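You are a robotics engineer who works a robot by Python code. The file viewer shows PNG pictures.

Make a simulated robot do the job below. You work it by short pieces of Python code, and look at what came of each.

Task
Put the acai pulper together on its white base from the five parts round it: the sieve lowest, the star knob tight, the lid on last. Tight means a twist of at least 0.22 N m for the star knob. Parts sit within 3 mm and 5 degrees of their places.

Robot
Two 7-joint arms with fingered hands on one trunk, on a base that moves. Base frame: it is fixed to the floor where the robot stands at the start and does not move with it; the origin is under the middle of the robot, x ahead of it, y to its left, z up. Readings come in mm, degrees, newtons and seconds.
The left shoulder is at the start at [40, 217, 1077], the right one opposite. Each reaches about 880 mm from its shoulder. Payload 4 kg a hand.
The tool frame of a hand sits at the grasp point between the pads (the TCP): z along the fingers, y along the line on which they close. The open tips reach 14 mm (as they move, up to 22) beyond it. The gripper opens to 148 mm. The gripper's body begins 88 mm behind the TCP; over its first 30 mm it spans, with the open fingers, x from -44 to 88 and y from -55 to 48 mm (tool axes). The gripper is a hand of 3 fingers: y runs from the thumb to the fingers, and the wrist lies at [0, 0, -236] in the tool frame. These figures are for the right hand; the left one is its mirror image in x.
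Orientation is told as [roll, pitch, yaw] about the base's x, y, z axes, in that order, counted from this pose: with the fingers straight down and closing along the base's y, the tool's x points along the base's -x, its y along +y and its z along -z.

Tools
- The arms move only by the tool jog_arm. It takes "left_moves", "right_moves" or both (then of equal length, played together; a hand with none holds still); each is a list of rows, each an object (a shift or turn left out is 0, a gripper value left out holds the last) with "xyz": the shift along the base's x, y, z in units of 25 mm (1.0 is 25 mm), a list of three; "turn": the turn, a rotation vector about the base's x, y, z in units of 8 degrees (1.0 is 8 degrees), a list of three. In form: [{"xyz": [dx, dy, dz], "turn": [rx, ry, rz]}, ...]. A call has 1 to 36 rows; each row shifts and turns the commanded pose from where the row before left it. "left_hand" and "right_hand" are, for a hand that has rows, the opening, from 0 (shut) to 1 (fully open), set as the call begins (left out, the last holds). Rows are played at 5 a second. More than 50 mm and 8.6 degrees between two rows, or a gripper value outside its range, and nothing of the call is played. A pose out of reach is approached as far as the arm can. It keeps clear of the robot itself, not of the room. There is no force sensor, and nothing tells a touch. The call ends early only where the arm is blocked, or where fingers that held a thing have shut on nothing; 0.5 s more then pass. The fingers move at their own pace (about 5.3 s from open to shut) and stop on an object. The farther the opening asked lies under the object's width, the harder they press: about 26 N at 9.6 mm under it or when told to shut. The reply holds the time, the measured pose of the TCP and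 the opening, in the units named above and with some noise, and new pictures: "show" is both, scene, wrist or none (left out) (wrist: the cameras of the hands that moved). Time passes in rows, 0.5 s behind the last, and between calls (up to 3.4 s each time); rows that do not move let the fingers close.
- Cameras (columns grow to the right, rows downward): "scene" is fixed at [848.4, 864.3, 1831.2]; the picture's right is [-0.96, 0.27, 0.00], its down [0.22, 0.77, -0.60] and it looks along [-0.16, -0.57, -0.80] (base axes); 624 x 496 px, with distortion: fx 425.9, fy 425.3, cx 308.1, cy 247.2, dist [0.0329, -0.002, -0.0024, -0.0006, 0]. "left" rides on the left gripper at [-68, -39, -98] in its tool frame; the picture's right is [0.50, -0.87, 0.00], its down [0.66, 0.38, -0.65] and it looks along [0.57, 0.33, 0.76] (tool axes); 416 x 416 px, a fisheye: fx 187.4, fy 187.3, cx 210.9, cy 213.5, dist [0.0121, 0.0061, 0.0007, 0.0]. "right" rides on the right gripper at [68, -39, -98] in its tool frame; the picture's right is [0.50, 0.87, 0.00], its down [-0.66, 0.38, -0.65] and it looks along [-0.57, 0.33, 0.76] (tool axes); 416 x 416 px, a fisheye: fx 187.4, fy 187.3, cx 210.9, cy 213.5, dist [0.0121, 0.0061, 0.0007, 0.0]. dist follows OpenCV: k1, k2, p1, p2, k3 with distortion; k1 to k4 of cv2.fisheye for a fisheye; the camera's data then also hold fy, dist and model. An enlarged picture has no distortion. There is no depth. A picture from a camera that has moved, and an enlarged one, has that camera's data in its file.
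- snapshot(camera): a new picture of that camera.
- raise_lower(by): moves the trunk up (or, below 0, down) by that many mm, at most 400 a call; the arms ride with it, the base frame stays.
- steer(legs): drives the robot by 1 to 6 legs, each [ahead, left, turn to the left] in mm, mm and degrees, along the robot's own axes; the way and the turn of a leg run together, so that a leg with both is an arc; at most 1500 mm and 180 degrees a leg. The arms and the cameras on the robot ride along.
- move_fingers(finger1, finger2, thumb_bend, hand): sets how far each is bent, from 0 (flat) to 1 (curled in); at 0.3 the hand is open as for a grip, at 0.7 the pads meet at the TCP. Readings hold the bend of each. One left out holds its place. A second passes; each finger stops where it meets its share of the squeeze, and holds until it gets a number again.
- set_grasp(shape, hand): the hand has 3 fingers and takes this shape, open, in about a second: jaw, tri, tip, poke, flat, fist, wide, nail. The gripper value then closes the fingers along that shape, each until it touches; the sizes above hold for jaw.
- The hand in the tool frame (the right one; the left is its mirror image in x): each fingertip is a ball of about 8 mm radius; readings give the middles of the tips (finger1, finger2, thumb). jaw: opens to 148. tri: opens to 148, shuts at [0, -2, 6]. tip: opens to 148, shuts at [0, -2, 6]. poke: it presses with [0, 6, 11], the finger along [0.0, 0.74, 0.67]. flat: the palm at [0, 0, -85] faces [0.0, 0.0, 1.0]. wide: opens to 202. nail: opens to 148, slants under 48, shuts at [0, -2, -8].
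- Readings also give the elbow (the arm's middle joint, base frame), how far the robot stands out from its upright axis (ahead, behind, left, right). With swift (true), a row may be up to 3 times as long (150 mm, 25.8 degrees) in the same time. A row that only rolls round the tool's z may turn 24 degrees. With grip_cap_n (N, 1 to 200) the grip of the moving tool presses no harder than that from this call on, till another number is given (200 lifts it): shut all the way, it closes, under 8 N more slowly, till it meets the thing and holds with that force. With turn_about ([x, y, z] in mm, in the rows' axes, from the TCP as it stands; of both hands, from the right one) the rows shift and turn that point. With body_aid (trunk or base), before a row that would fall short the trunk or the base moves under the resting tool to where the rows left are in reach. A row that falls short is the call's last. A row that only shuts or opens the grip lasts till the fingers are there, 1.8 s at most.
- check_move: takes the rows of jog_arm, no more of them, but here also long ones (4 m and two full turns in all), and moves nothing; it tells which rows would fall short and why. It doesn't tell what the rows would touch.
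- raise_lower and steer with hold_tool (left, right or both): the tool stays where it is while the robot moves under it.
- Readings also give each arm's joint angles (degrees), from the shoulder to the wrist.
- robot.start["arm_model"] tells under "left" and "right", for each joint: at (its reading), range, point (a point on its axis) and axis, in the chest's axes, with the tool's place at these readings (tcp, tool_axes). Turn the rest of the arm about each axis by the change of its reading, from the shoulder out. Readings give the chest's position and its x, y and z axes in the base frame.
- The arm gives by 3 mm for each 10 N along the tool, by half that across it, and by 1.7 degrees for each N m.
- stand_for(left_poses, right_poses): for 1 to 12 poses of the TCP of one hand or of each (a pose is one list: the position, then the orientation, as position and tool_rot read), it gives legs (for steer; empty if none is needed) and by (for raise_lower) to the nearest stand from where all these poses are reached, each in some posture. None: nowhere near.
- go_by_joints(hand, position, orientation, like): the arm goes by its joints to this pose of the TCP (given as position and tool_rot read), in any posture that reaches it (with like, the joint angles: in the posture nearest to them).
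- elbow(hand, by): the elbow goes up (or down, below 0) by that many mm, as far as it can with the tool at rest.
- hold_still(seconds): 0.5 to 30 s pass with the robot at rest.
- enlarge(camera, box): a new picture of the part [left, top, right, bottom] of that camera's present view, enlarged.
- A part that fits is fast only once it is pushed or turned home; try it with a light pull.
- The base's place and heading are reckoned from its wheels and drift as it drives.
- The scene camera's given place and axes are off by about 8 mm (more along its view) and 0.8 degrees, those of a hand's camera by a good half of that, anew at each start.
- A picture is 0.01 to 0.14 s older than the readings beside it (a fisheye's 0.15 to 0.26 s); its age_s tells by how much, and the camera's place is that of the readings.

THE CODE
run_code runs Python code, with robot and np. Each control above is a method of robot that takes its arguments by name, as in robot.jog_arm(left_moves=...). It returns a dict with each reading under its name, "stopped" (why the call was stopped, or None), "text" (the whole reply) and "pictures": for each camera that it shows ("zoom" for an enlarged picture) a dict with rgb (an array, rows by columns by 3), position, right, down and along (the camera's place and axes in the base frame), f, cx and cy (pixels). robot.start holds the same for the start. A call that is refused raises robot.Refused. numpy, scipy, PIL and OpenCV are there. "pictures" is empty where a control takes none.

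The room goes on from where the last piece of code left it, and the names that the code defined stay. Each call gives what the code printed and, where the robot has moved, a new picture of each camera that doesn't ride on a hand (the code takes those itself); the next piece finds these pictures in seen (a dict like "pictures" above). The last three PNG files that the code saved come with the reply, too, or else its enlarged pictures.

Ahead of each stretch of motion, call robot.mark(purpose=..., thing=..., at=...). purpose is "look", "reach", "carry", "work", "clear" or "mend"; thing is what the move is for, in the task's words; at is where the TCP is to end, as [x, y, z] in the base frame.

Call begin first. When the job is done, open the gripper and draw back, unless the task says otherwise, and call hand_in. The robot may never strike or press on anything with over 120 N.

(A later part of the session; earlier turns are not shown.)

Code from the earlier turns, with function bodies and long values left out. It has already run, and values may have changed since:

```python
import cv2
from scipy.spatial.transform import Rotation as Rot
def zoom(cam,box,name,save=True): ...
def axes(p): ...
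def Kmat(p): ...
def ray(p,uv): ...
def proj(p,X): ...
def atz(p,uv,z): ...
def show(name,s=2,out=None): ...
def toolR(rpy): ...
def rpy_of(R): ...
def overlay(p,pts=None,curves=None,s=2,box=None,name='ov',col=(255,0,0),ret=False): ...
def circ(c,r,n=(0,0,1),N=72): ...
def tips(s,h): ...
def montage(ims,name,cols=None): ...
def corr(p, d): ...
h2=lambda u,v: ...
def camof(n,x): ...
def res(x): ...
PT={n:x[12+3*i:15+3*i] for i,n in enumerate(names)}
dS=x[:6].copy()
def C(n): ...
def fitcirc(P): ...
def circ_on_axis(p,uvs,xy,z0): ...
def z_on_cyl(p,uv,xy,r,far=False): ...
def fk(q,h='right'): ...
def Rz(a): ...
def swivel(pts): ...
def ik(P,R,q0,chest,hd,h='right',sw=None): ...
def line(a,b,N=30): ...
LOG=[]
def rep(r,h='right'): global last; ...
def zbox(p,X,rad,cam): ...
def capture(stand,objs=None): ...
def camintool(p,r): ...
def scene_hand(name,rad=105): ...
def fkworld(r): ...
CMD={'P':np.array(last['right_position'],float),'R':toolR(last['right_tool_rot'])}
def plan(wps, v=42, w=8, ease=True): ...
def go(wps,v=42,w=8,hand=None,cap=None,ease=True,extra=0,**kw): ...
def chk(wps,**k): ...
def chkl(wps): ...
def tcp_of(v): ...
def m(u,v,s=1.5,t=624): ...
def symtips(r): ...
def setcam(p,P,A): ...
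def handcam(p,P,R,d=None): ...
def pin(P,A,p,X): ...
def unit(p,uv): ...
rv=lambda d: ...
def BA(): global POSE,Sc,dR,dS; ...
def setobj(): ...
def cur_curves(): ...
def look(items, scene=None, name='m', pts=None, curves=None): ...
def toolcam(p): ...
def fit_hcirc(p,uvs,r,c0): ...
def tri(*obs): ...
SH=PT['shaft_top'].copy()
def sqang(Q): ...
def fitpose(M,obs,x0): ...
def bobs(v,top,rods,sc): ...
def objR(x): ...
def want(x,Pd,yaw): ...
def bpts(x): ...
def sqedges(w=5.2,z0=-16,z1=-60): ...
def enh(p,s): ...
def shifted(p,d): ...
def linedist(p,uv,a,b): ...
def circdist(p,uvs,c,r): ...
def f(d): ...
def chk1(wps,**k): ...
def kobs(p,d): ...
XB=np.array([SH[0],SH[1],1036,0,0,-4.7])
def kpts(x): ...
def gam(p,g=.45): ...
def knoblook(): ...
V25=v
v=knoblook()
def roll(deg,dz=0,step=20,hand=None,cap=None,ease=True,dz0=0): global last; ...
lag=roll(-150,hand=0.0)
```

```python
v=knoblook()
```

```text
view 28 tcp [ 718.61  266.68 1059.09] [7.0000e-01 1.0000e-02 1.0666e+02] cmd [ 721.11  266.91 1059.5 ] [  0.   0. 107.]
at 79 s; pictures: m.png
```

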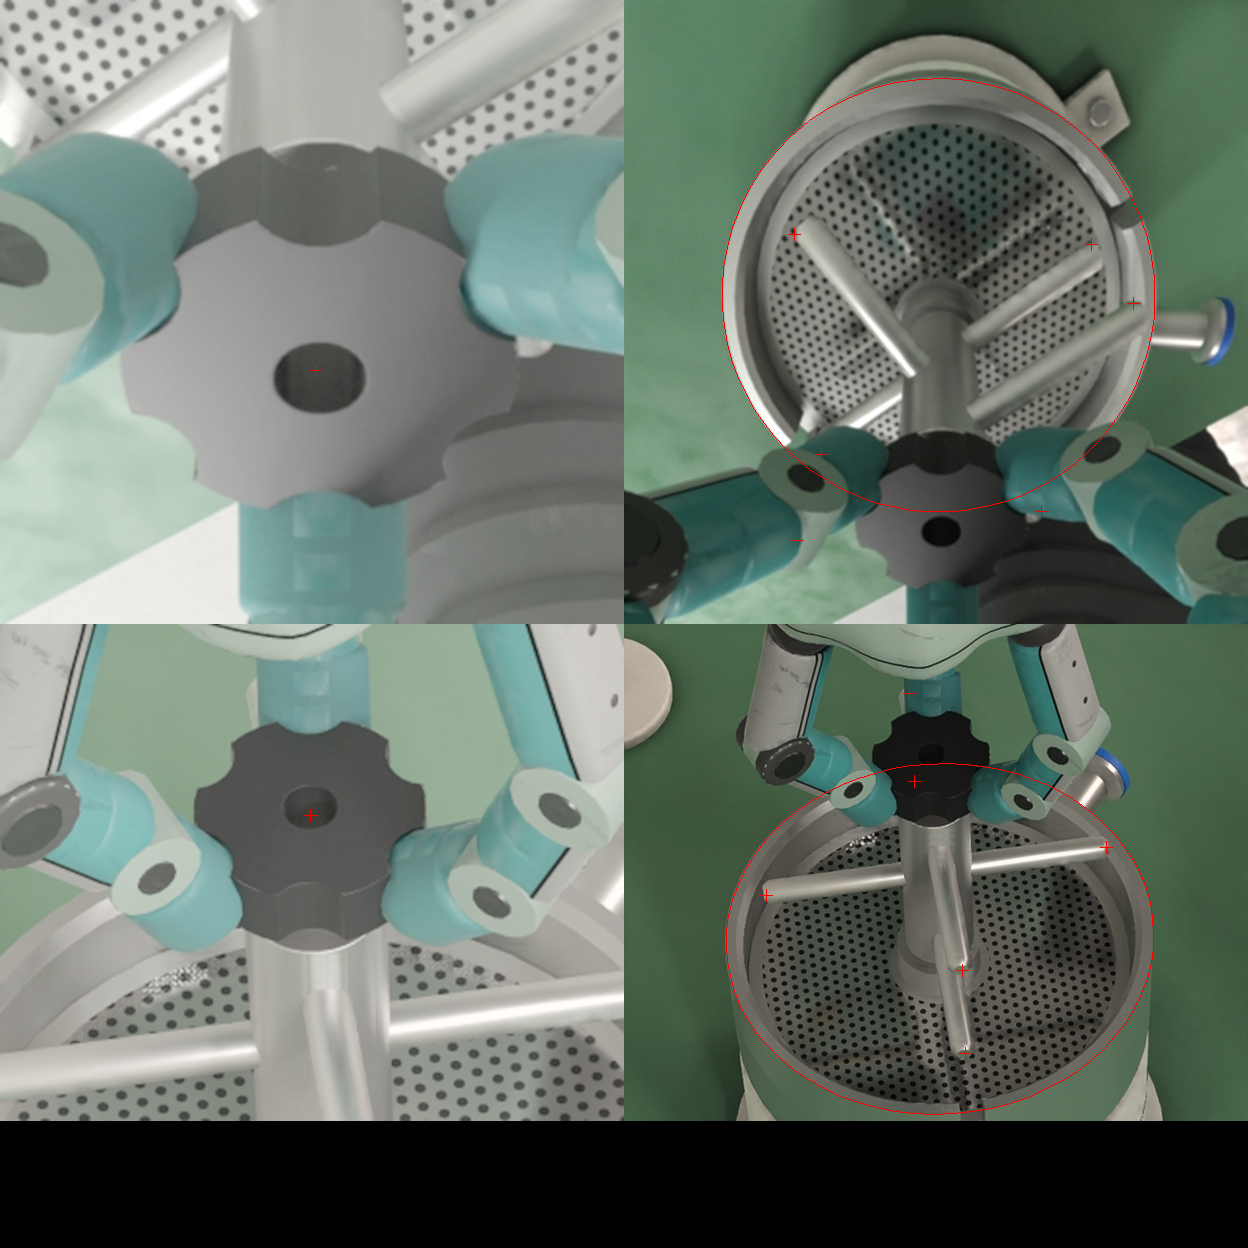

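```python
V28=v;print('hole',z_on_cyl(v['s'][0],(310,807-624),SH[:2],0))
KZ=[]
def kz():
    p=corr(robot.enlarge(camera='scene',box=[268,228,302,255])['pictures']['zoom'],dS);KZ.append(p);return p
kz()
lag=roll(-75,dz=-.5)
if lag<.5: lag=roll(-75,dz=-.5)
```

```text
hole [ 718.7  267.2 1061. ]
t 80.1 None yaw cmd 32.0 lag [ 0.15  0.33 -0.1 ] P [717.8, 266.9, 1058.6] cmdz 1059.0 open 25.2 q7 91.8 [[18.2, 10.8, 6.4], [-18.1, 10.9, 5.8], [-0.2, -21.3, 5.2]]
t 81.7 None yaw cmd -43.0 lag [ 0.35  0.08 -0.4 ] P [720.2, 267.6, 1057.4] cmdz 1058.5 open 24.6 q7 162.2 [[19.3, 9.7, 7.0], [-16.0, 10.8, 5.7], [-0.2, -21.3, 5.2]]
at 82 s; pictures: scene, 255_zoom.png
```

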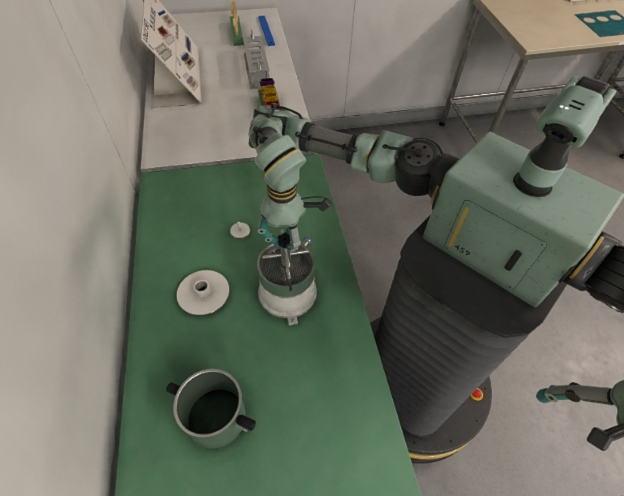

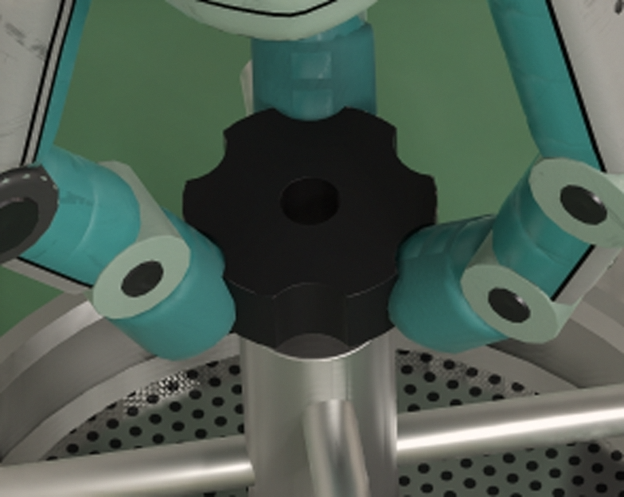

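```python
def klook():
    h=np.array([SH[0],SH[1],1058]);v=look({'knob':(h-[0,0,5],30)},[]);kz()
    montage([overlay(gam(v['c']['knob']),s=1.5,ret=True),overlay(gam(KZ[-1]),[[SH[0],SH[1],z] for z in(1062,1056)],s=1,ret=True)],'m',2);return v
v=klook()
```

```text
view 29 tcp [ 719.98  267.72 1057.55] [  0.21   0.21 -43.39] cmd [ 721.11  266.91 1058.5 ] [  0.   0. -43.]
at 82 s; pictures: m.png
```

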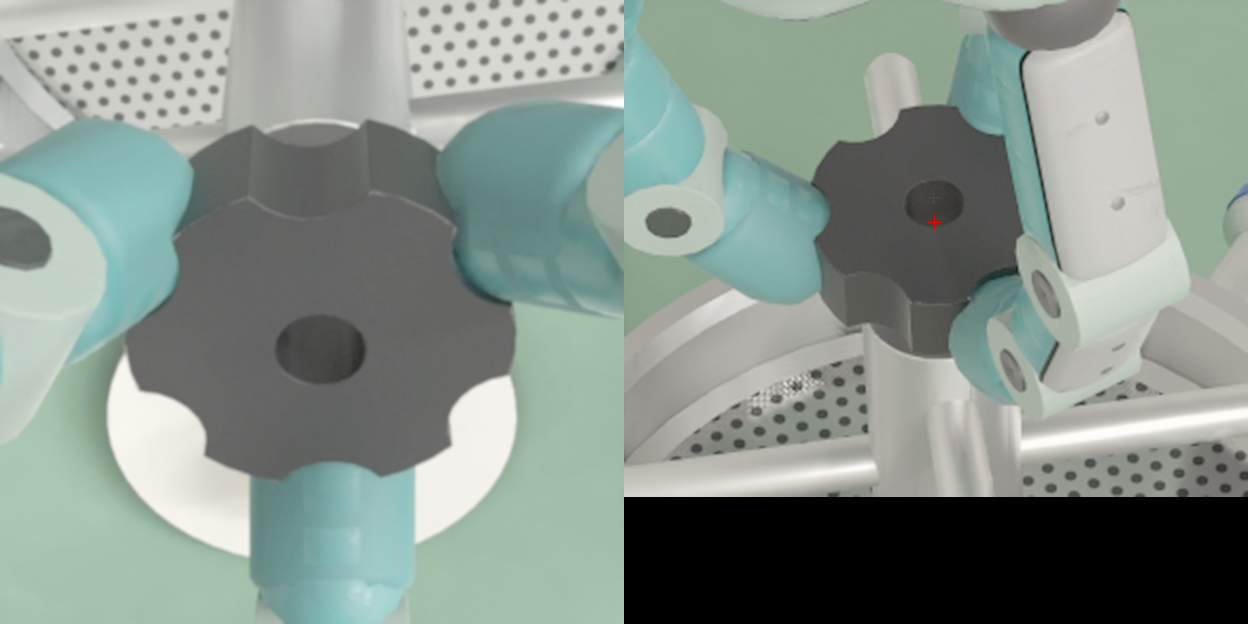

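```python
V29=v
roll(304,step=23.5,hand=46/148,dz=2.0)
lag=roll(-150,hand=0.0,dz=-.4)
if lag<.4: lag=roll(-75,dz=-.25)
if lag<.4: lag=roll(-79,dz=-.25)
```

```text
t 86.3 None yaw cmd 261.0 lag [-0.33 -0.15  0.  ] P [719.6, 265.3, 1061.4] cmdz 1060.5 open 47.1 q7 -132.9 [[27.9, 15.4, 5.9], [-27.1, 16.0, 6.8], [-0.3, -31.1, 6.4]]
t 89.6 None yaw cmd 111.0 lag [-0.06  0.73  0.  ] P [719.1, 267.9, 1059.7] cmdz 1060.1 open 30.9 q7 14.3 [[17.7, 11.5, 4.9], [-17.8, 9.7, 4.6], [-0.6, -21.0, 4.5]]
t 91.0 None yaw cmd 36.0 lag [ 0.4   0.29 -0.  ] P [719.7, 267.1, 1059.5] cmdz 1059.8 open 30.9 q7 87.6 [[18.8, 11.4, 4.7], [-16.6, 11.8, 5.1], [-0.6, -21.0, 4.5]]
t 92.6 None yaw cmd -43.0 lag [ 0.21 -0.06 -0.3 ] P [719.5, 266.6, 1059.6] cmdz 1059.6 open 30.4 q7 161.3 [[18.8, 11.4, 4.7], [-17.1, 11.4, 4.6], [-0.4, -22.0, 4.7]]
at 93 s; pictures: scene
```

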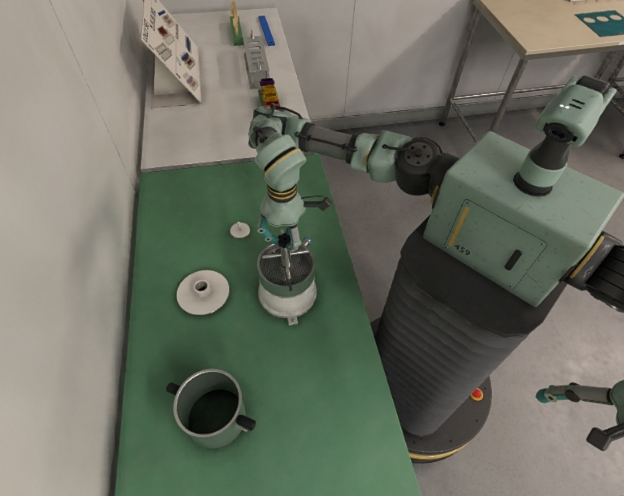

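```python
v=klook()
```

```text
view 30 tcp [ 719.19  267.3  1059.94] [  0.16   0.11 -43.28] cmd [ 721.11  266.91 1059.6 ] [  0.   0. -43.]
at 93 s; pictures: m.png
```

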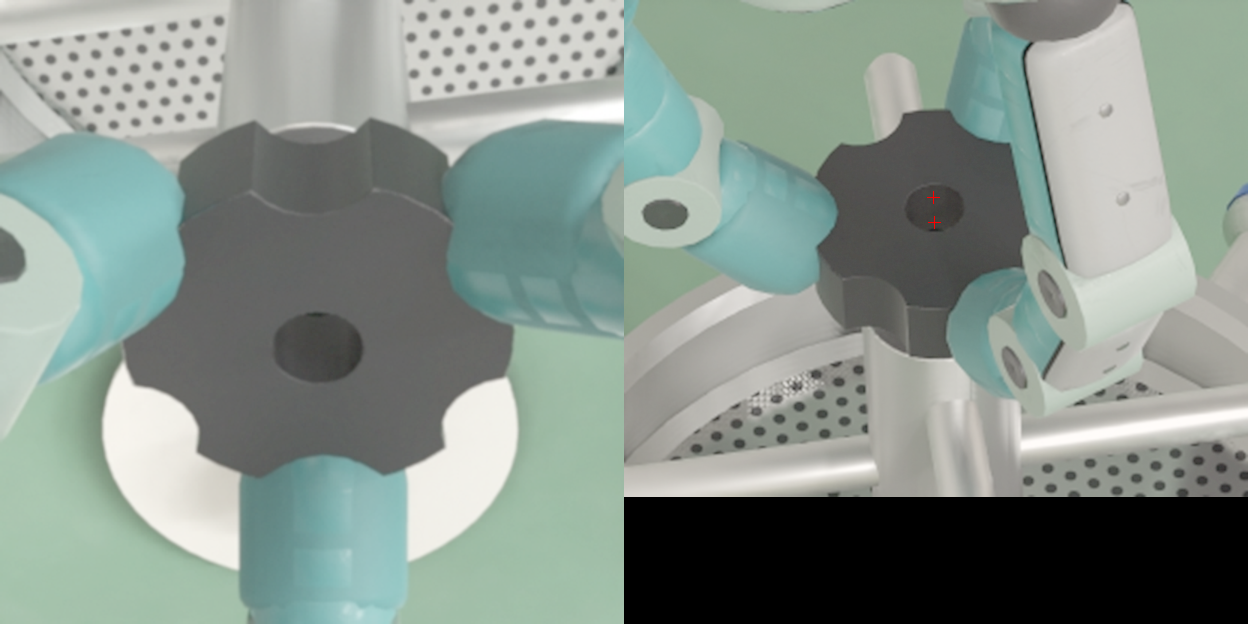

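```python
def kang():
    # angle of the knob in the hand, from the far half of its outline
    p=toolcam(robot.enlarge(camera='right',box=[171,158,251,238])['pictures']['zoom'])
    g=cv2.GaussianBlur(p['rgb'].astype(np.float32),(0,0),1.0)**.5
    best=[]
    for a0 in np.arange(-30,30,1.):
        sc=0
        for dz in(-1.5,-.5,.5,1.5):
            pts_=[];nr=[]
            for base_ in(90,-30):
                a=np.radians(base_+a0);cc=21*np.array([np.cos(a),np.sin(a)])
                for t in np.radians(np.linspace(-50,50,15)):
                    u=-np.array([np.cos(a+t),np.sin(a+t)]);pts_.append(np.r_[cc+5.2*u,dz]);nr.append(np.r_[cc+7.4*u,dz])
            A=proj(p,pts_).astype(np.float32);Bq=proj(p,nr).astype(np.float32)
            f=lambda U:cv2.remap(g,U[:,:1].copy(),U[:,1:].copy(),cv2.INTER_LINEAR)
            sc=max(sc,np.minimum(np.abs(f(A)-f(Bq)).sum(-1),6).mean())
        best.append(sc)
    return int(np.argmax(best))-30,round(float(max(best)),1)
print(kang())
V30=v
roll(302,step=23.5,hand=46/148,dz=-.3)
lag=roll(-102,hand=0.0,dz=-.35,cap=10);print(kang())
for i in range(2):
    if lag<.4: lag=roll(-100,dz=-.35);print(kang())
v=klook()
```

```text
(0, 6.0)
t 96.9 None yaw cmd 259.0 lag [-0.27 -0.35  0.2 ] P [719.0, 265.7, 1059.3] cmdz 1059.3 open 47.7 q7 -130.5 [[27.4, 14.4, 5.8], [-25.6, 16.2, 4.7], [-0.1, -31.1, 5.1]]
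t 100.0 None yaw cmd 157.0 lag [-0.47  0.42 -0.5 ] P [719.6, 266.2, 1059.8] cmdz 1059.0 open 28.7 q7 -29.8 [[17.6, 9.8, 4.5], [-18.6, 9.7, 5.6], [-0.5, -22.5, 4.9]]
(1, 3.9)
t 101.7 None yaw cmd 57.0 lag [ 0.33  0.5  -0.4 ] P [719.3, 266.3, 1057.9] cmdz 1058.6 open 29.1 q7 67.4 [[19.2, 11.1, 5.4], [-17.4, 11.7, 6.0], [-0.4, -21.4, 4.9]]
(2, 5.9)
t 103.4 None yaw cmd -43.0 lag [ 0.08 -0.21 -0.3 ] P [719.0, 266.3, 1057.8] cmdz 1058.3 open 28.5 q7 162.2 [[19.2, 9.9, 7.1], [-18.0, 11.4, 5.0], [0.0, -21.3, 5.8]]
(0, 6.0)
view 31 tcp [ 718.79  266.86 1058.05] [  0.14  -0.08 -43.31] cmd [ 721.11  266.91 1058.25] [  0.   0. -43.]
at 103 s; pictures: scene, m.png
```

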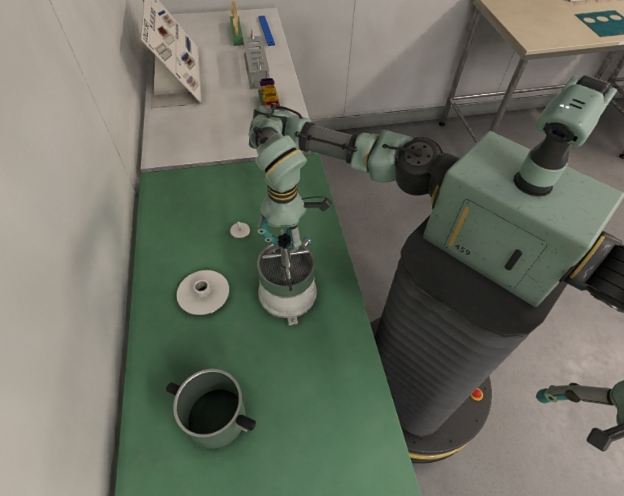

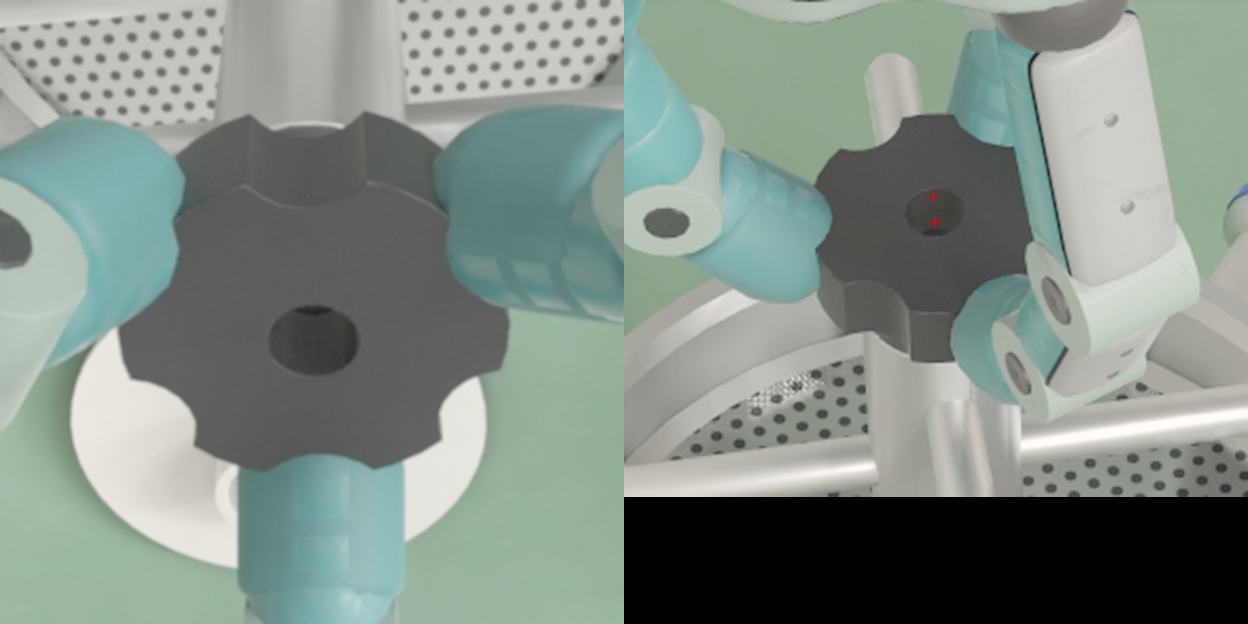

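```python
def stroke(steps=(102,100,100)):
    roll(302,step=23.5,hand=46/148,dz=0)
    for i,s_ in enumerate(steps):
        lag=roll(-s_,hand=0.0 if i==0 else None,dz=-1.25*s_/360);k=kang();print('  knob in hand',k)
        if lag>.25 or abs(k[0])>7: return True
    return False
print(stroke());v=klook()
```

```text
t 107.7 None yaw cmd 259.0 lag [-0.19 -0.47  0.2 ] P [720.3, 266.9, 1058.1] cmdz 1058.3 open 46.0 q7 -130.5 [[27.9, 15.5, 5.7], [-27.6, 15.6, 6.5], [0.1, -31.3, 5.3]]
t 110.6 None yaw cmd 157.0 lag [-0.21  0.53 -0.6 ] P [718.6, 266.7, 1058.6] cmdz 1057.9 open 30.0 q7 -29.6 [[16.3, 10.6, 5.6], [-18.9, 10.5, 4.3], [-0.5, -22.1, 4.4]]
  knob in hand (-2, 3.4)
t 112.2 None yaw cmd 57.0 lag [ 0.11  0.53 -0.3 ] P [718.4, 267.4, 1057.6] cmdz 1057.5 open 30.1 q7 67.8 [[18.2, 11.1, 5.5], [-18.9, 10.8, 5.6], [-0.5, -22.1, 4.4]]
  knob in hand (0, 6.0)
t 113.9 None yaw cmd -43.0 lag [0.28 0.15 0.5 ] P [720.9, 266.6, 1057.2] cmdz 1057.2 open 30.1 q7 162.2 [[22.2, 7.9, 6.1], [-14.6, 14.0, 4.3], [-0.7, -23.9, 5.9]]
  knob in hand (21, 5.0)
True
view 32 tcp [ 720.36  267.07 1057.16] [  0.11   0.3  -42.46] cmd [ 721.11  266.91 1057.2 ] [  0.   0. -43.]
at 114 s; pictures: scene, m.png
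```

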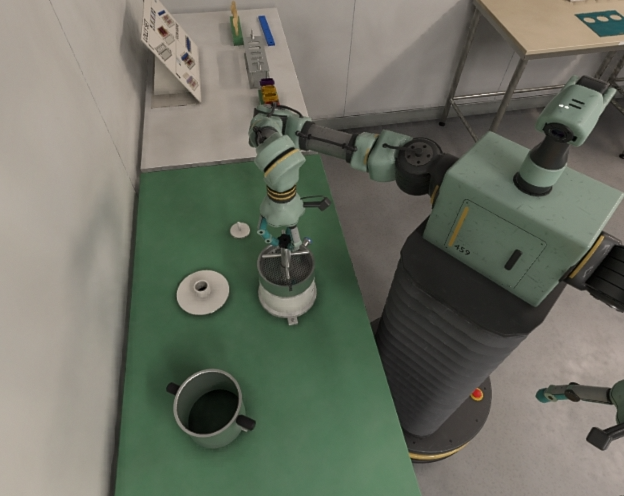

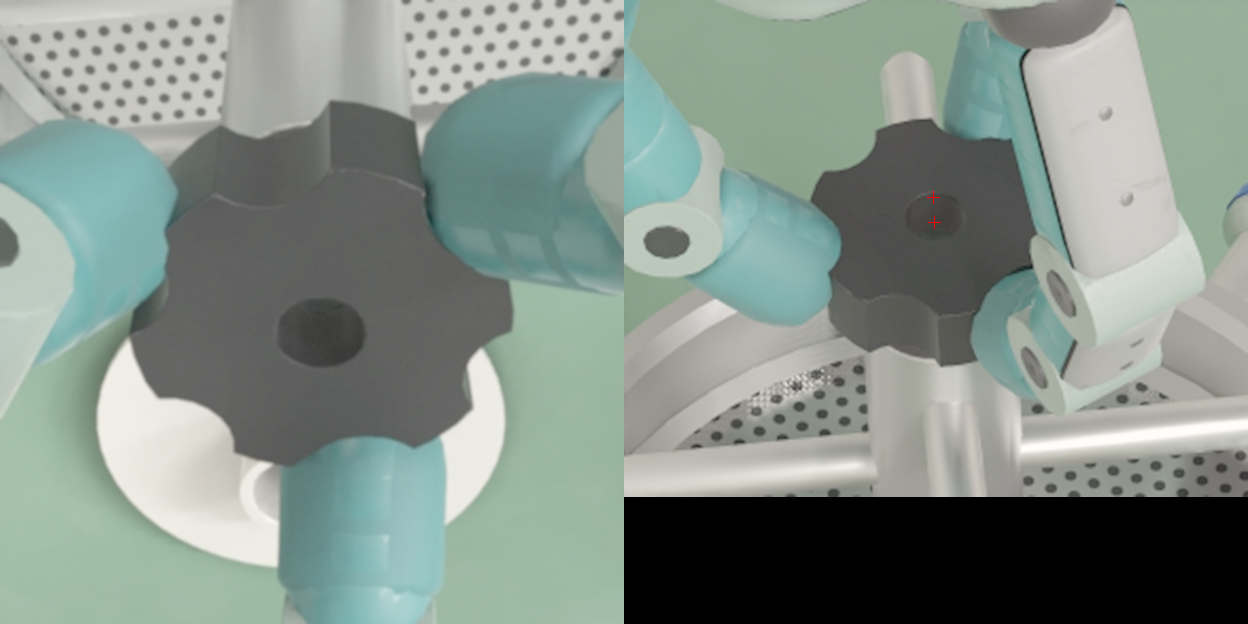

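```python
V32=v
lag=roll(-7,step=3.5,hand=0.0,cap=18);print(kang())
```

```text
t 115.0 None yaw cmd -50.0 lag [ 0.14 -0.01  1.2 ] P [719.4, 266.8, 1056.7] cmdz 1057.2 open 30.5 q7 168.1 [[20.2, 8.5, 4.9], [-15.1, 12.3, 4.6], [0.0, -22.9, 4.9]]
(13, 6.0)
at 115 s; pictures: scene, 294_zoom.png
```

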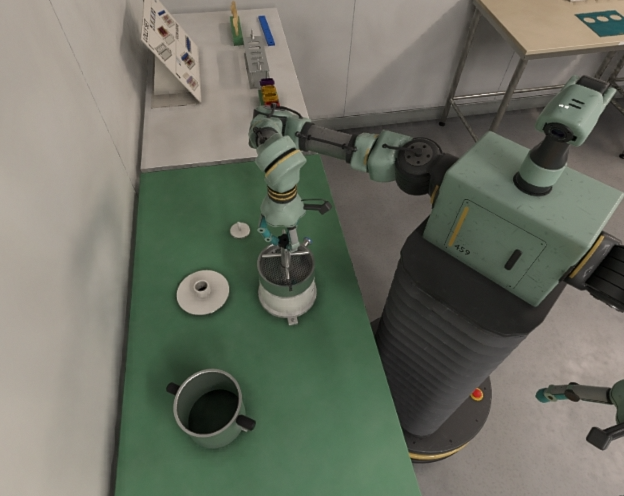

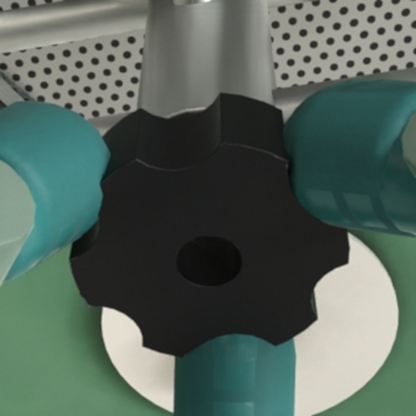

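```python
v=klook()
```

```text
view 33 tcp [ 719.56  267.24 1057.08] [  0.08   0.08 -48.85] cmd [ 721.11  266.91 1057.2 ] [  0.   0. -50.]
at 115 s; pictures: m.png
```

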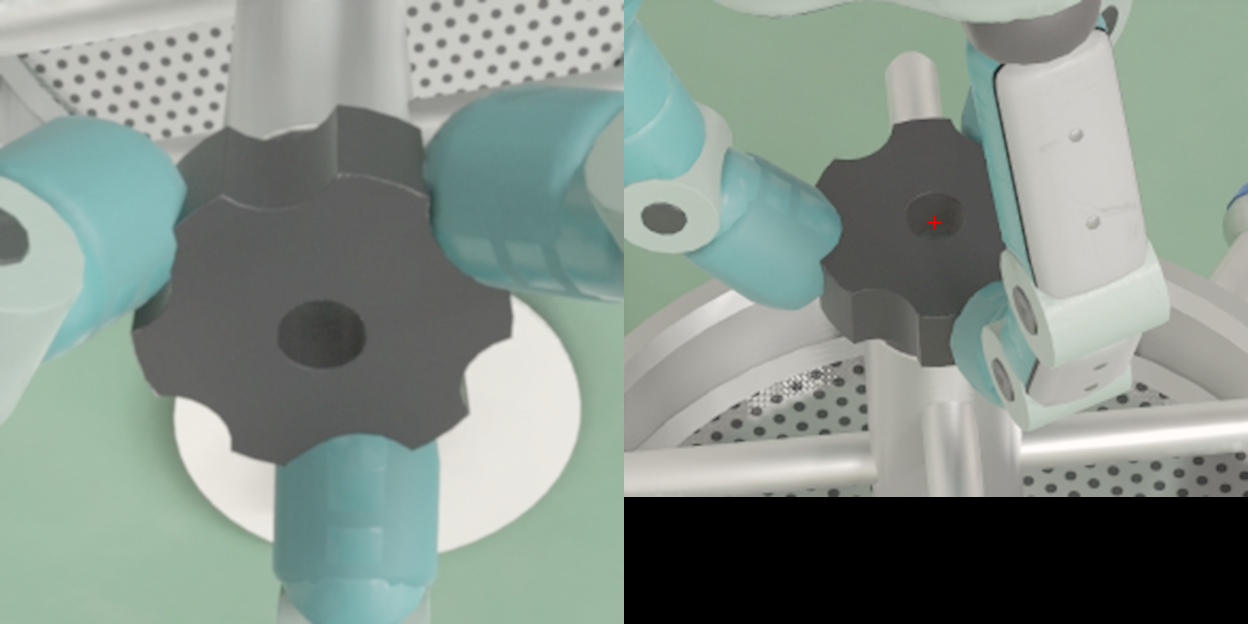

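```python
V33=v
robot.mark(purpose='clear',thing='star knob',at=[float(SH[0]),float(SH[1]),1090])
r=rep(robot.jog_arm(right_moves=[{}],right_hand=50/148,grip_cap_n=200))
```

```text
t 116.3 stopped None | P [719.8, 266.5, 1057.0] rot [0.1, 0.1, -50.1] open 50.3
   q [69.3, 76.5, -42.7, 132.2, -135.5, 148.5, 169.0] elbow [686.3, 12.8, 1177.3] tips [[29.5, 15.8, 5.5], [-28.3, 17.2, 5.7], [-0.2, -32.4, 6.0]] [0.56, 0.57, 0.56] base [253.2, 410.4, 32.8] [259.8, 412.1, 1193.4]
at 116 s; pictures: scene
```

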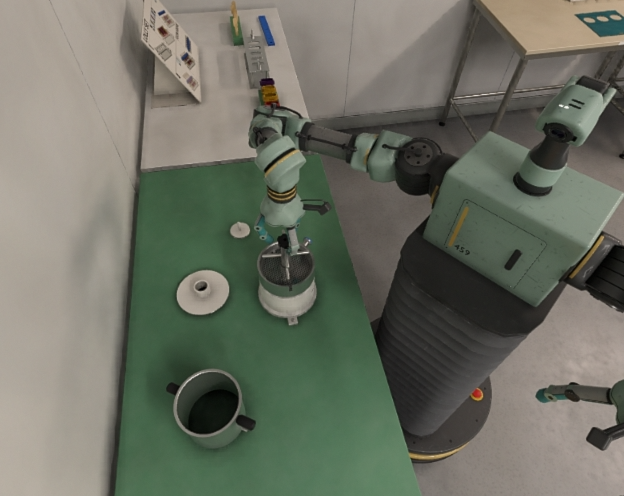

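```python
h=np.array([SH[0],SH[1],1000]);v=look({'beater':(h,70)},[(h+[0,0,10],62)],pts=list(bpts(XB)[:6]));kz()
overlay(gam(KZ[-1]),s=1,name='k')
DT=PT['drum_top'].copy()
```

```text
view 34 tcp [ 720.02  267.05 1057.17] [  0.08   0.09 -50.1 ] cmd [ 721.11  266.91 1057.2 ] [  0.   0. -50.]
at 116 s; pictures: m.png, k.png
```

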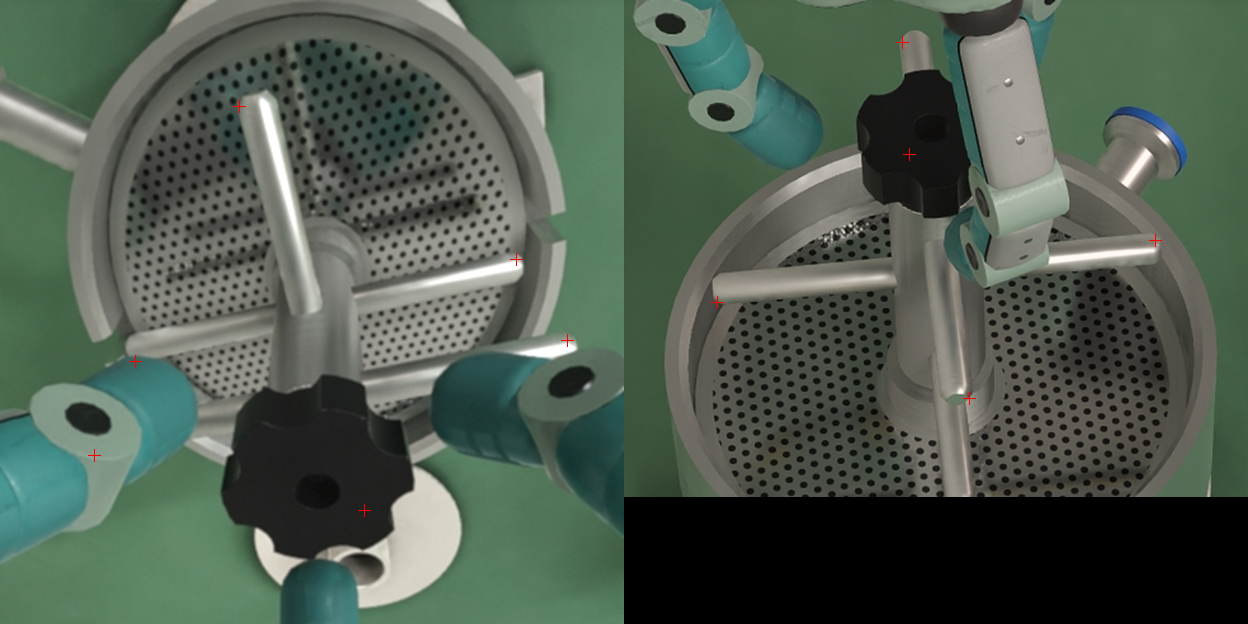

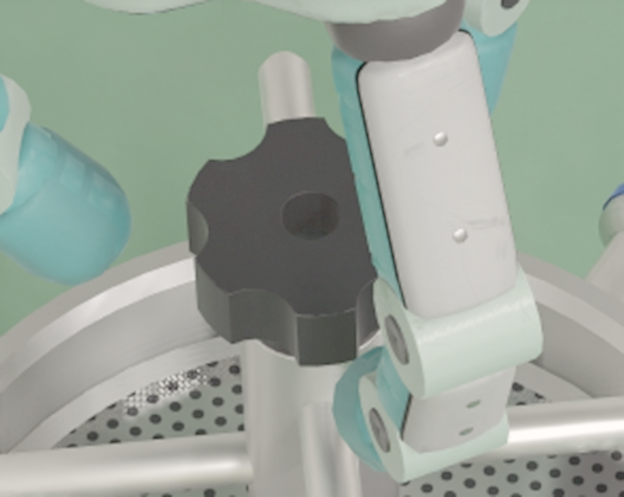

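```python
Q=atz(v['s'][0],[(715-624,289),(1158-624,250)],999);print(np.degrees(np.arctan2(*(Q[0]-Q[1])[1::-1])))
robot.mark(purpose='reach',thing='drum',at=[float(DT[0]),float(DT[1]),932])
P0=np.array(last['right_position'])
r=rep(robot.raise_lower(by=70));print(np.array(r['right_position'])-P0)
CMD['P']=CMD['P']+[0,0,70]
wps=[([860,440,1085],[0,0,25]),([DT[0],DT[1],975],[0,0,82])]
tail=[([DT[0],DT[1],930],None),([DT[0],DT[1],970],None),([860,440,1160],[0,0,62]),([SH[0],SH[1],1188],[0,0,26]),([SH[0],SH[1],1055],None)]
print(chk1(wps,v=40));chkl([(p_,None if e_ is None else e_[2]) for p_,e_ in wps+tail])
```

```text
-8.392593555172622
t 117.8 stopped None | P [720.3, 266.4, 1127.7] rot [0.1, 0.1, -50.1] open 50.9
   q [71.4, 76.8, -45.0, 132.1, -134.2, 147.2, 170.0] elbow [684.8, 12.8, 1249.7] tips [[29.5, 15.8, 5.5], [-28.9, 17.4, 5.6], [-0.2, -32.4, 6.0]] [0.56, 0.56, 0.56] base [253.2, 410.4, 32.8] [258.9, 411.3, 1262.7]
[ 0.5 -0.1 70.7]
every row is in reach
every row is in reach
at 118 s; pictures: scene
```

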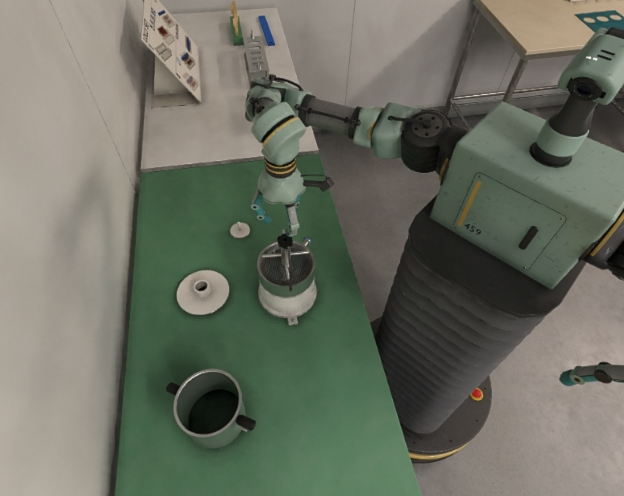

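```python
wps[-1]=([DT[0]+1.5,DT[1],972],[0,0,82])
r=go(wps,v=40,hand=1.0)
```

```text
t 122.5 stopped None | P [951.5, 549.0, 972.1] rot [0.5, 0.2, 81.8] open 147.6
   q [84.2, 22.9, -86.7, 43.4, -127.3, 105.2, 28.1] elbow [759.4, 339.0, 1231.0] tips [[71.1, 40.0, 5.6], [-70.4, 41.0, 6.1], [0.3, -81.8, 6.6]] [0.3, 0.3, 0.3] base [253.2, 410.4, 32.8] [260.6, 412.9, 1261.6]
   rows 18 meas-cmd [-1.4  0.8  0.1] [-0.13  0.52 -0.2 ]
at 123 s; pictures: scene
```

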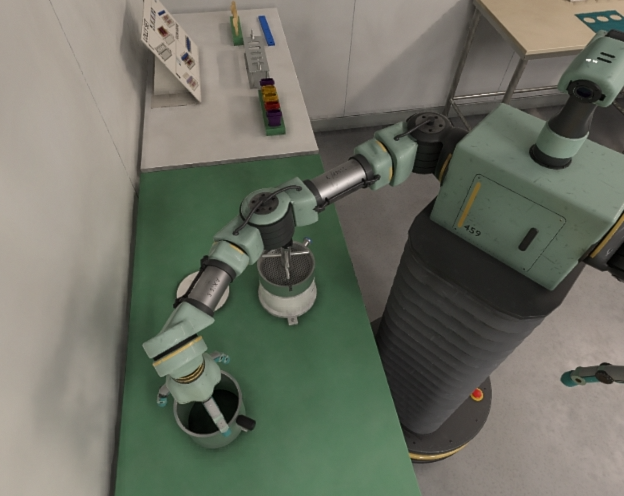

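```python
v=look({'drum':(DT-[0,0,10],95)},[(DT-[0,0,10],115)],pts=[PT['peg-'],PT['handle-'],DT],curves=[circ(DT,69.4)])
overlay(handcam(v['full'],v['P'],v['R']),None,[circ(DT,69.4)],s=2)
```

```text
view 35 tcp [952.13 548.67 972.21] [ 0.47  0.17 81.83] cmd [952.95 548.24 972.  ] [ 0.  0. 82.]
at 123 s; pictures: m.png, ov.png
```

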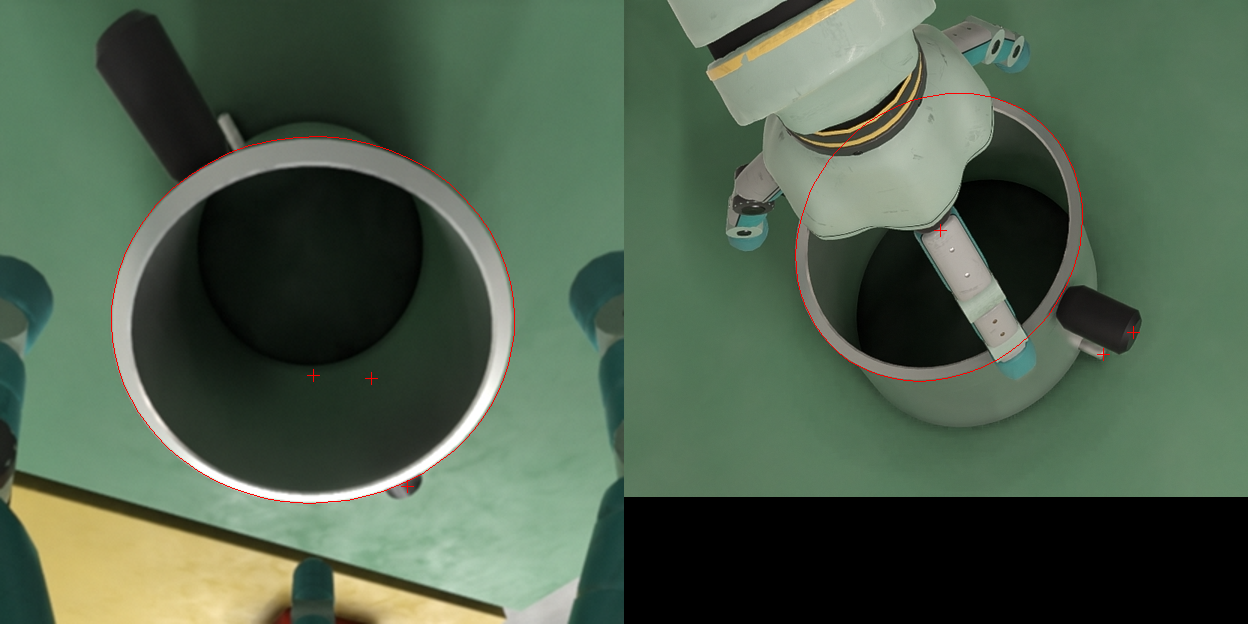

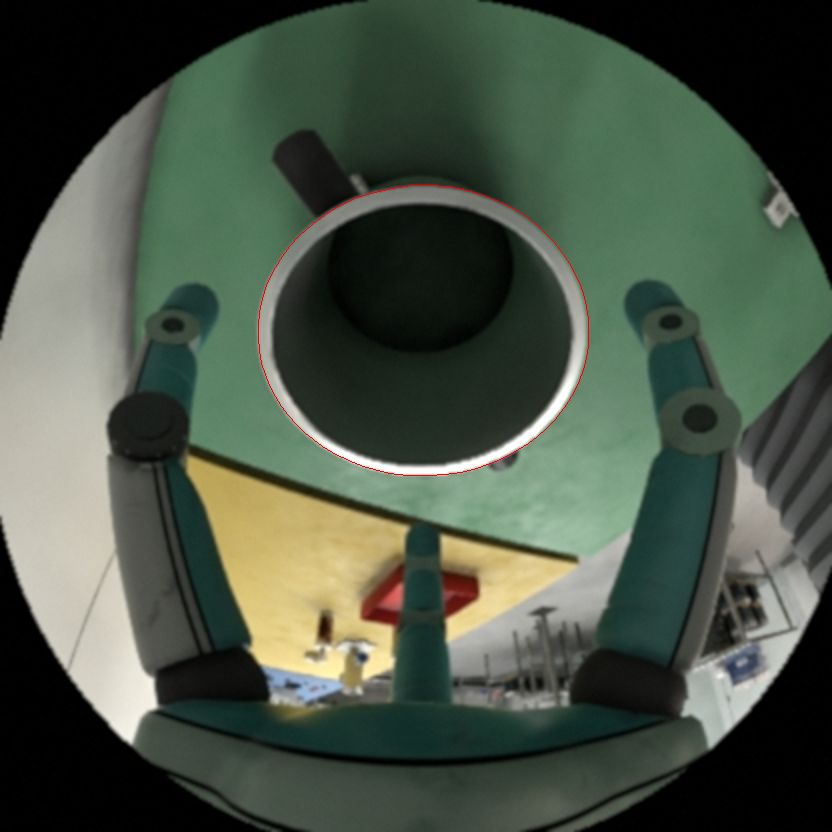

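```python
V35=v
c=CMD['P']+[-0.6,-0.3,0]
CMD['R']=rv([0,0.25,0])@CMD['R']
r=go([([c[0],c[1],932],[0,0,75])],v=14)
r=rep(robot.jog_arm(right_moves=[{}],right_hand=120/148))
```

```text
t 123.7 stopped None | P [951.1, 548.7, 932.0] rot [0.1, 0.1, 75.0] open 147.6
   q [80.1, 22.1, -85.1, 41.9, -128.0, 100.9, 36.3] elbow [756.7, 342.9, 1203.3] tips [[71.1, 40.0, 5.6], [-70.4, 41.0, 6.1], [0.3, -81.8, 6.6]] [0.3, 0.3, 0.3] base [253.2, 410.4, 32.8] [260.6, 413.0, 1261.6]
   rows 4 meas-cmd [-1.2  0.8  0. ] [-0.07  0.12 -0.  ]
t 124.7 stopped None | P [950.4, 547.8, 933.0] rot [0.0, 0.0, 75.0] open 134.8
   q [80.1, 22.2, -85.1, 42.2, -128.1, 100.8, 36.6] elbow [755.8, 343.2, 1206.8] tips [[62.6, 36.0, 6.9], [-63.0, 36.0, 7.1], [0.3, -74.0, 6.6]] [0.35, 0.35, 0.34] base [253.2, 410.4, 32.8] [260.1, 412.7, 1261.6]
at 125 s; pictures: scene
```

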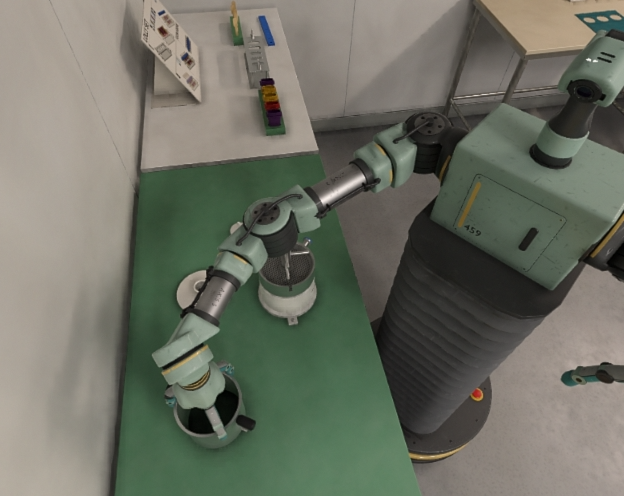

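```python
pg=np.r_[DT[:2]+72*np.array([np.cos(np.radians(321.7)),np.sin(np.radians(321.7))]),828]
v=look({'drum':(DT-[0,0,10],85),'peg':(pg,30)},[(DT-[0,0,30],115),(tips(last,'right')[1],25)],pts=[PT['peg-'],PT['handle-'],DT],curves=[circ(DT,69.4)])
```

```text
view 36 tcp [951.25 548.62 933.24] [ 3.000e-02 -5.000e-02  7.499e+01] cmd [952.35 547.94 932.  ] [ 0.  0. 75.]
at 125 s; pictures: m.png
```

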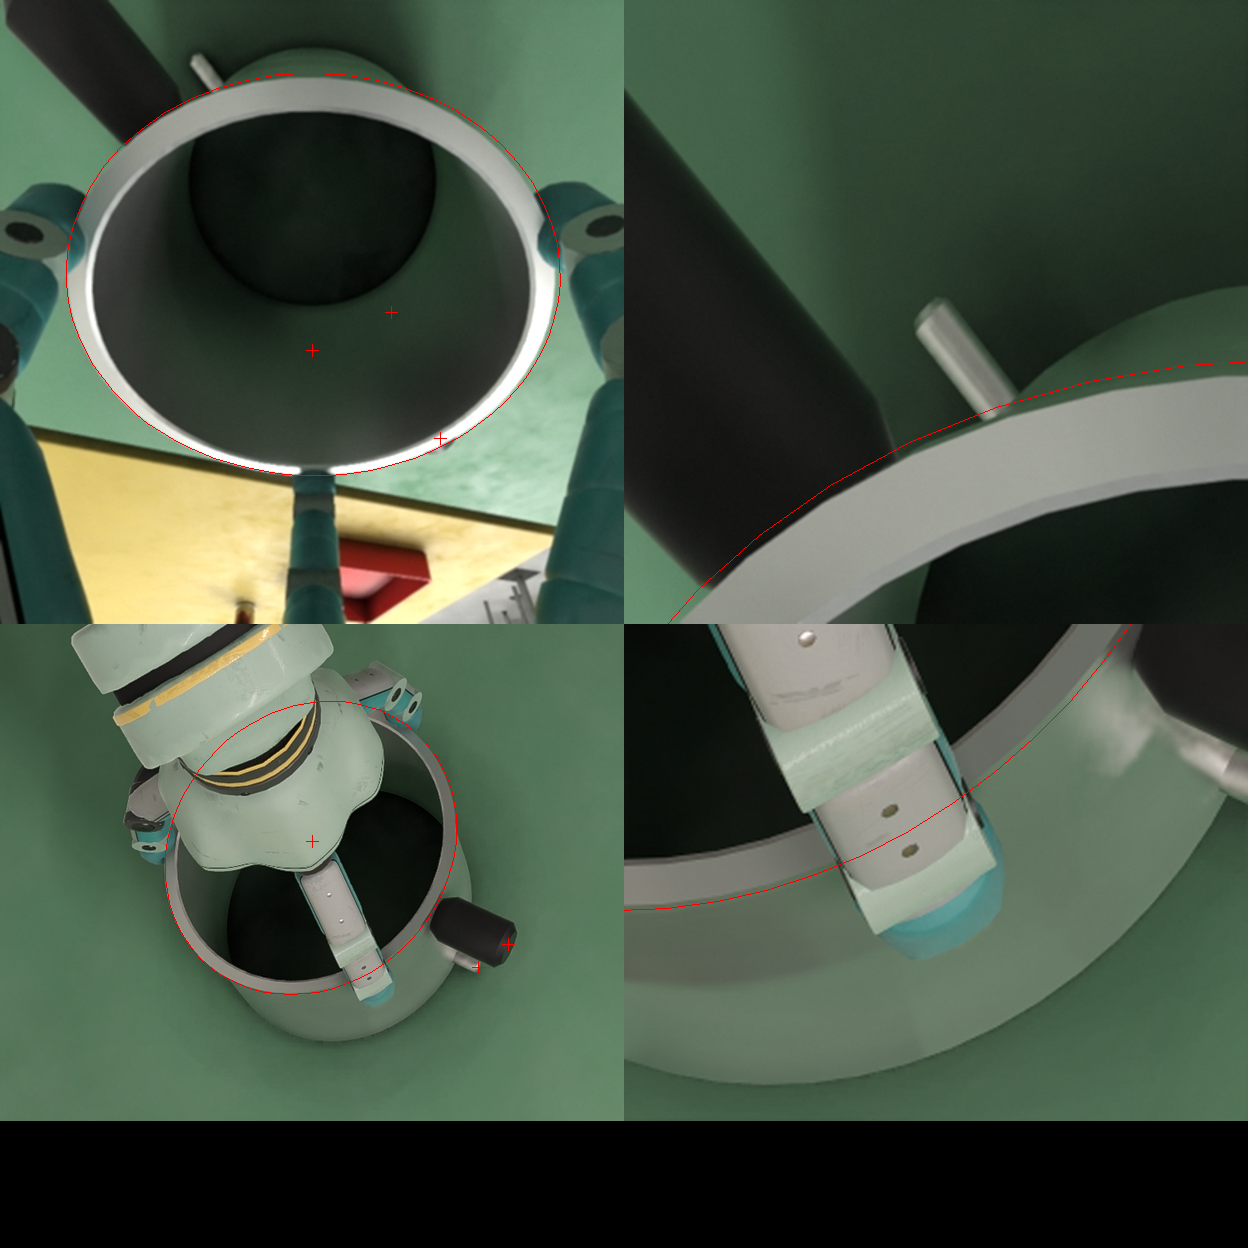

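```python
V36=v;ZT=821.3
p=v['c']['drum']
print('rim',fitcirc(atz(p,[m(68,275),m(312,77),m(556,290),m(200,447),m(420,450)],DT[2])))
print('bottom in',fitcirc(atz(p,[m(188,180),m(437,180),m(312,305),m(225,268),m(400,268)],ZT)),'out',atz(p,m(312,47),ZT)-DT,np.linalg.norm((atz(p,m(312,47),ZT)-DT)[:2]))
p=v['c']['peg'];a=atz(p,m(927,308),828);print('peg',a,np.degrees(np.arctan2(*(a-PT['peg-'])[1::-1])),np.linalg.norm((a-DT)[:2]),np.linalg.norm(atz(p,m(950,372),828)-atz(p,m(981,347),828)))
print('scene bottom',np.linalg.norm((atz(v['s'][0],(335,1041-624),ZT)-DT)[:2]))
robot.mark(purpose='carry',thing='drum',at=[float(SH[0]),float(SH[1]),1058])
c=CMD['P'].copy();yd=75-(141.6-85.4)
wps=[([c[0],c[1],965],None),([880,460,1130],[0,0,58]),([790,350,1186],[0,0,33]),([SH[0]+1.5,SH[1]-.3,1184],[0,0,yd])]
print(chk1(wps+[([SH[0],SH[1],1055],None)],v=32))
```

```text
rim (array([952. , 546.6]), 67.68)
bottom in (array([952.5, 547.8]), 63.03) out [  17.29567423  -62.85227709 -114.47498526] 65.18856557791257
peg [1013.86265462  499.79237049  828.        ] -38.19711973255199 79.01261168567484 5.3063178838382115
scene bottom 65.45051460466308
every row is in reach
at 125 s; pictures: scene
```

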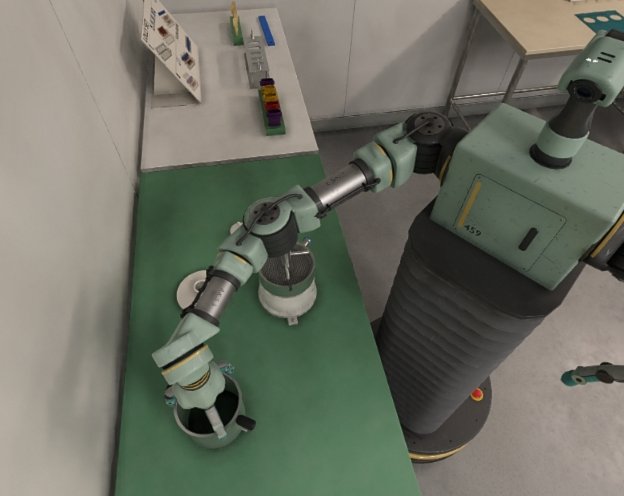

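```python
r=go(wps,v=32)
```

```text
t 129.4 stopped None | P [718.5, 266.0, 1184.6] rot [0.2, -0.4, 18.8] open 135.0
   q [105.2, 76.6, -71.8, 127.9, -126.2, 148.2, 100.4] elbow [686.2, 14.9, 1300.3] tips [[62.5, 35.3, 7.6], [-63.0, 36.0, 7.1], [0.3, -74.0, 6.6]] [0.35, 0.35, 0.34] base [253.2, 410.4, 32.8] [261.3, 411.9, 1262.2]
   rows 17 meas-cmd [-1.8 -0.9  0.6] [ 0.32 -0.31  0.  ]
at 129 s; pictures: scene
```

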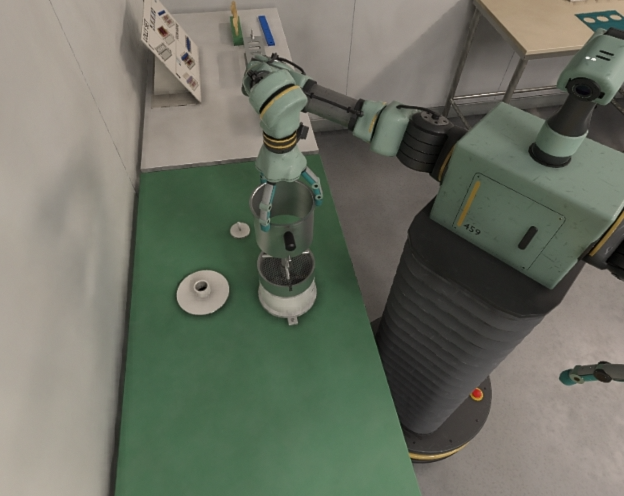

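```python
def drum_pred(v):
    T=v['R']@V36['R'].T;return lambda X:v['P']+(np.array(X)-V36['P'])@T.T
D0=np.array([952,548,0.]);u=np.array([np.cos(np.radians(141.8)),np.sin(np.radians(141.8)),0])
DCUR=[circ(D0+[0,0,934.7],68.4),circ(D0+[0,0,ZT],65.3),circ(D0+[0,0,ZT],62.9)];DPT=[D0+78.7*u+[0,0,828],D0-78.7*u+[0,0,828]]
def dlook():
    Pm=np.array(last['right_position']);f=drum_pred({'P':Pm,'R':toolR(last['right_tool_rot'])})
    v=look({'drum':(f(DT-[0,0,10]),85),'peg':(f(pg),30)},[(Pm-[0,0,95],115),(f(DPT[0])-[0,0,10],26)])
    f=drum_pred(v);cv=[f(c_) for c_ in DCUR];pt=f(DPT)
    montage([overlay(v['c'][k],pt,cv,s=1.5,ret=True) for k in v['c']]+[overlay(q,pt,cv[:2],s=1,ret=True) for q in v['s']],'m',2)
    print('top',f(D0+[0,0,934.7])-SH,'bottom',f(D0+[0,0,ZT])-SH,f(D0+[0,0,ZT])[2]);return v
v=dlook()
```

```text
view 37 tcp [ 718.8   266.38 1184.6 ] [ 0.19 -0.31 18.79] cmd [ 720.26  266.91 1184.  ] [ 0.   0.  18.8]
top [-7.30728293e-02 -1.80877376e+00  1.36191240e+02] bottom [ 0.32018217 -1.34130828 22.79288509] 1072.6583147080905
at 129 s; pictures: m.png
```

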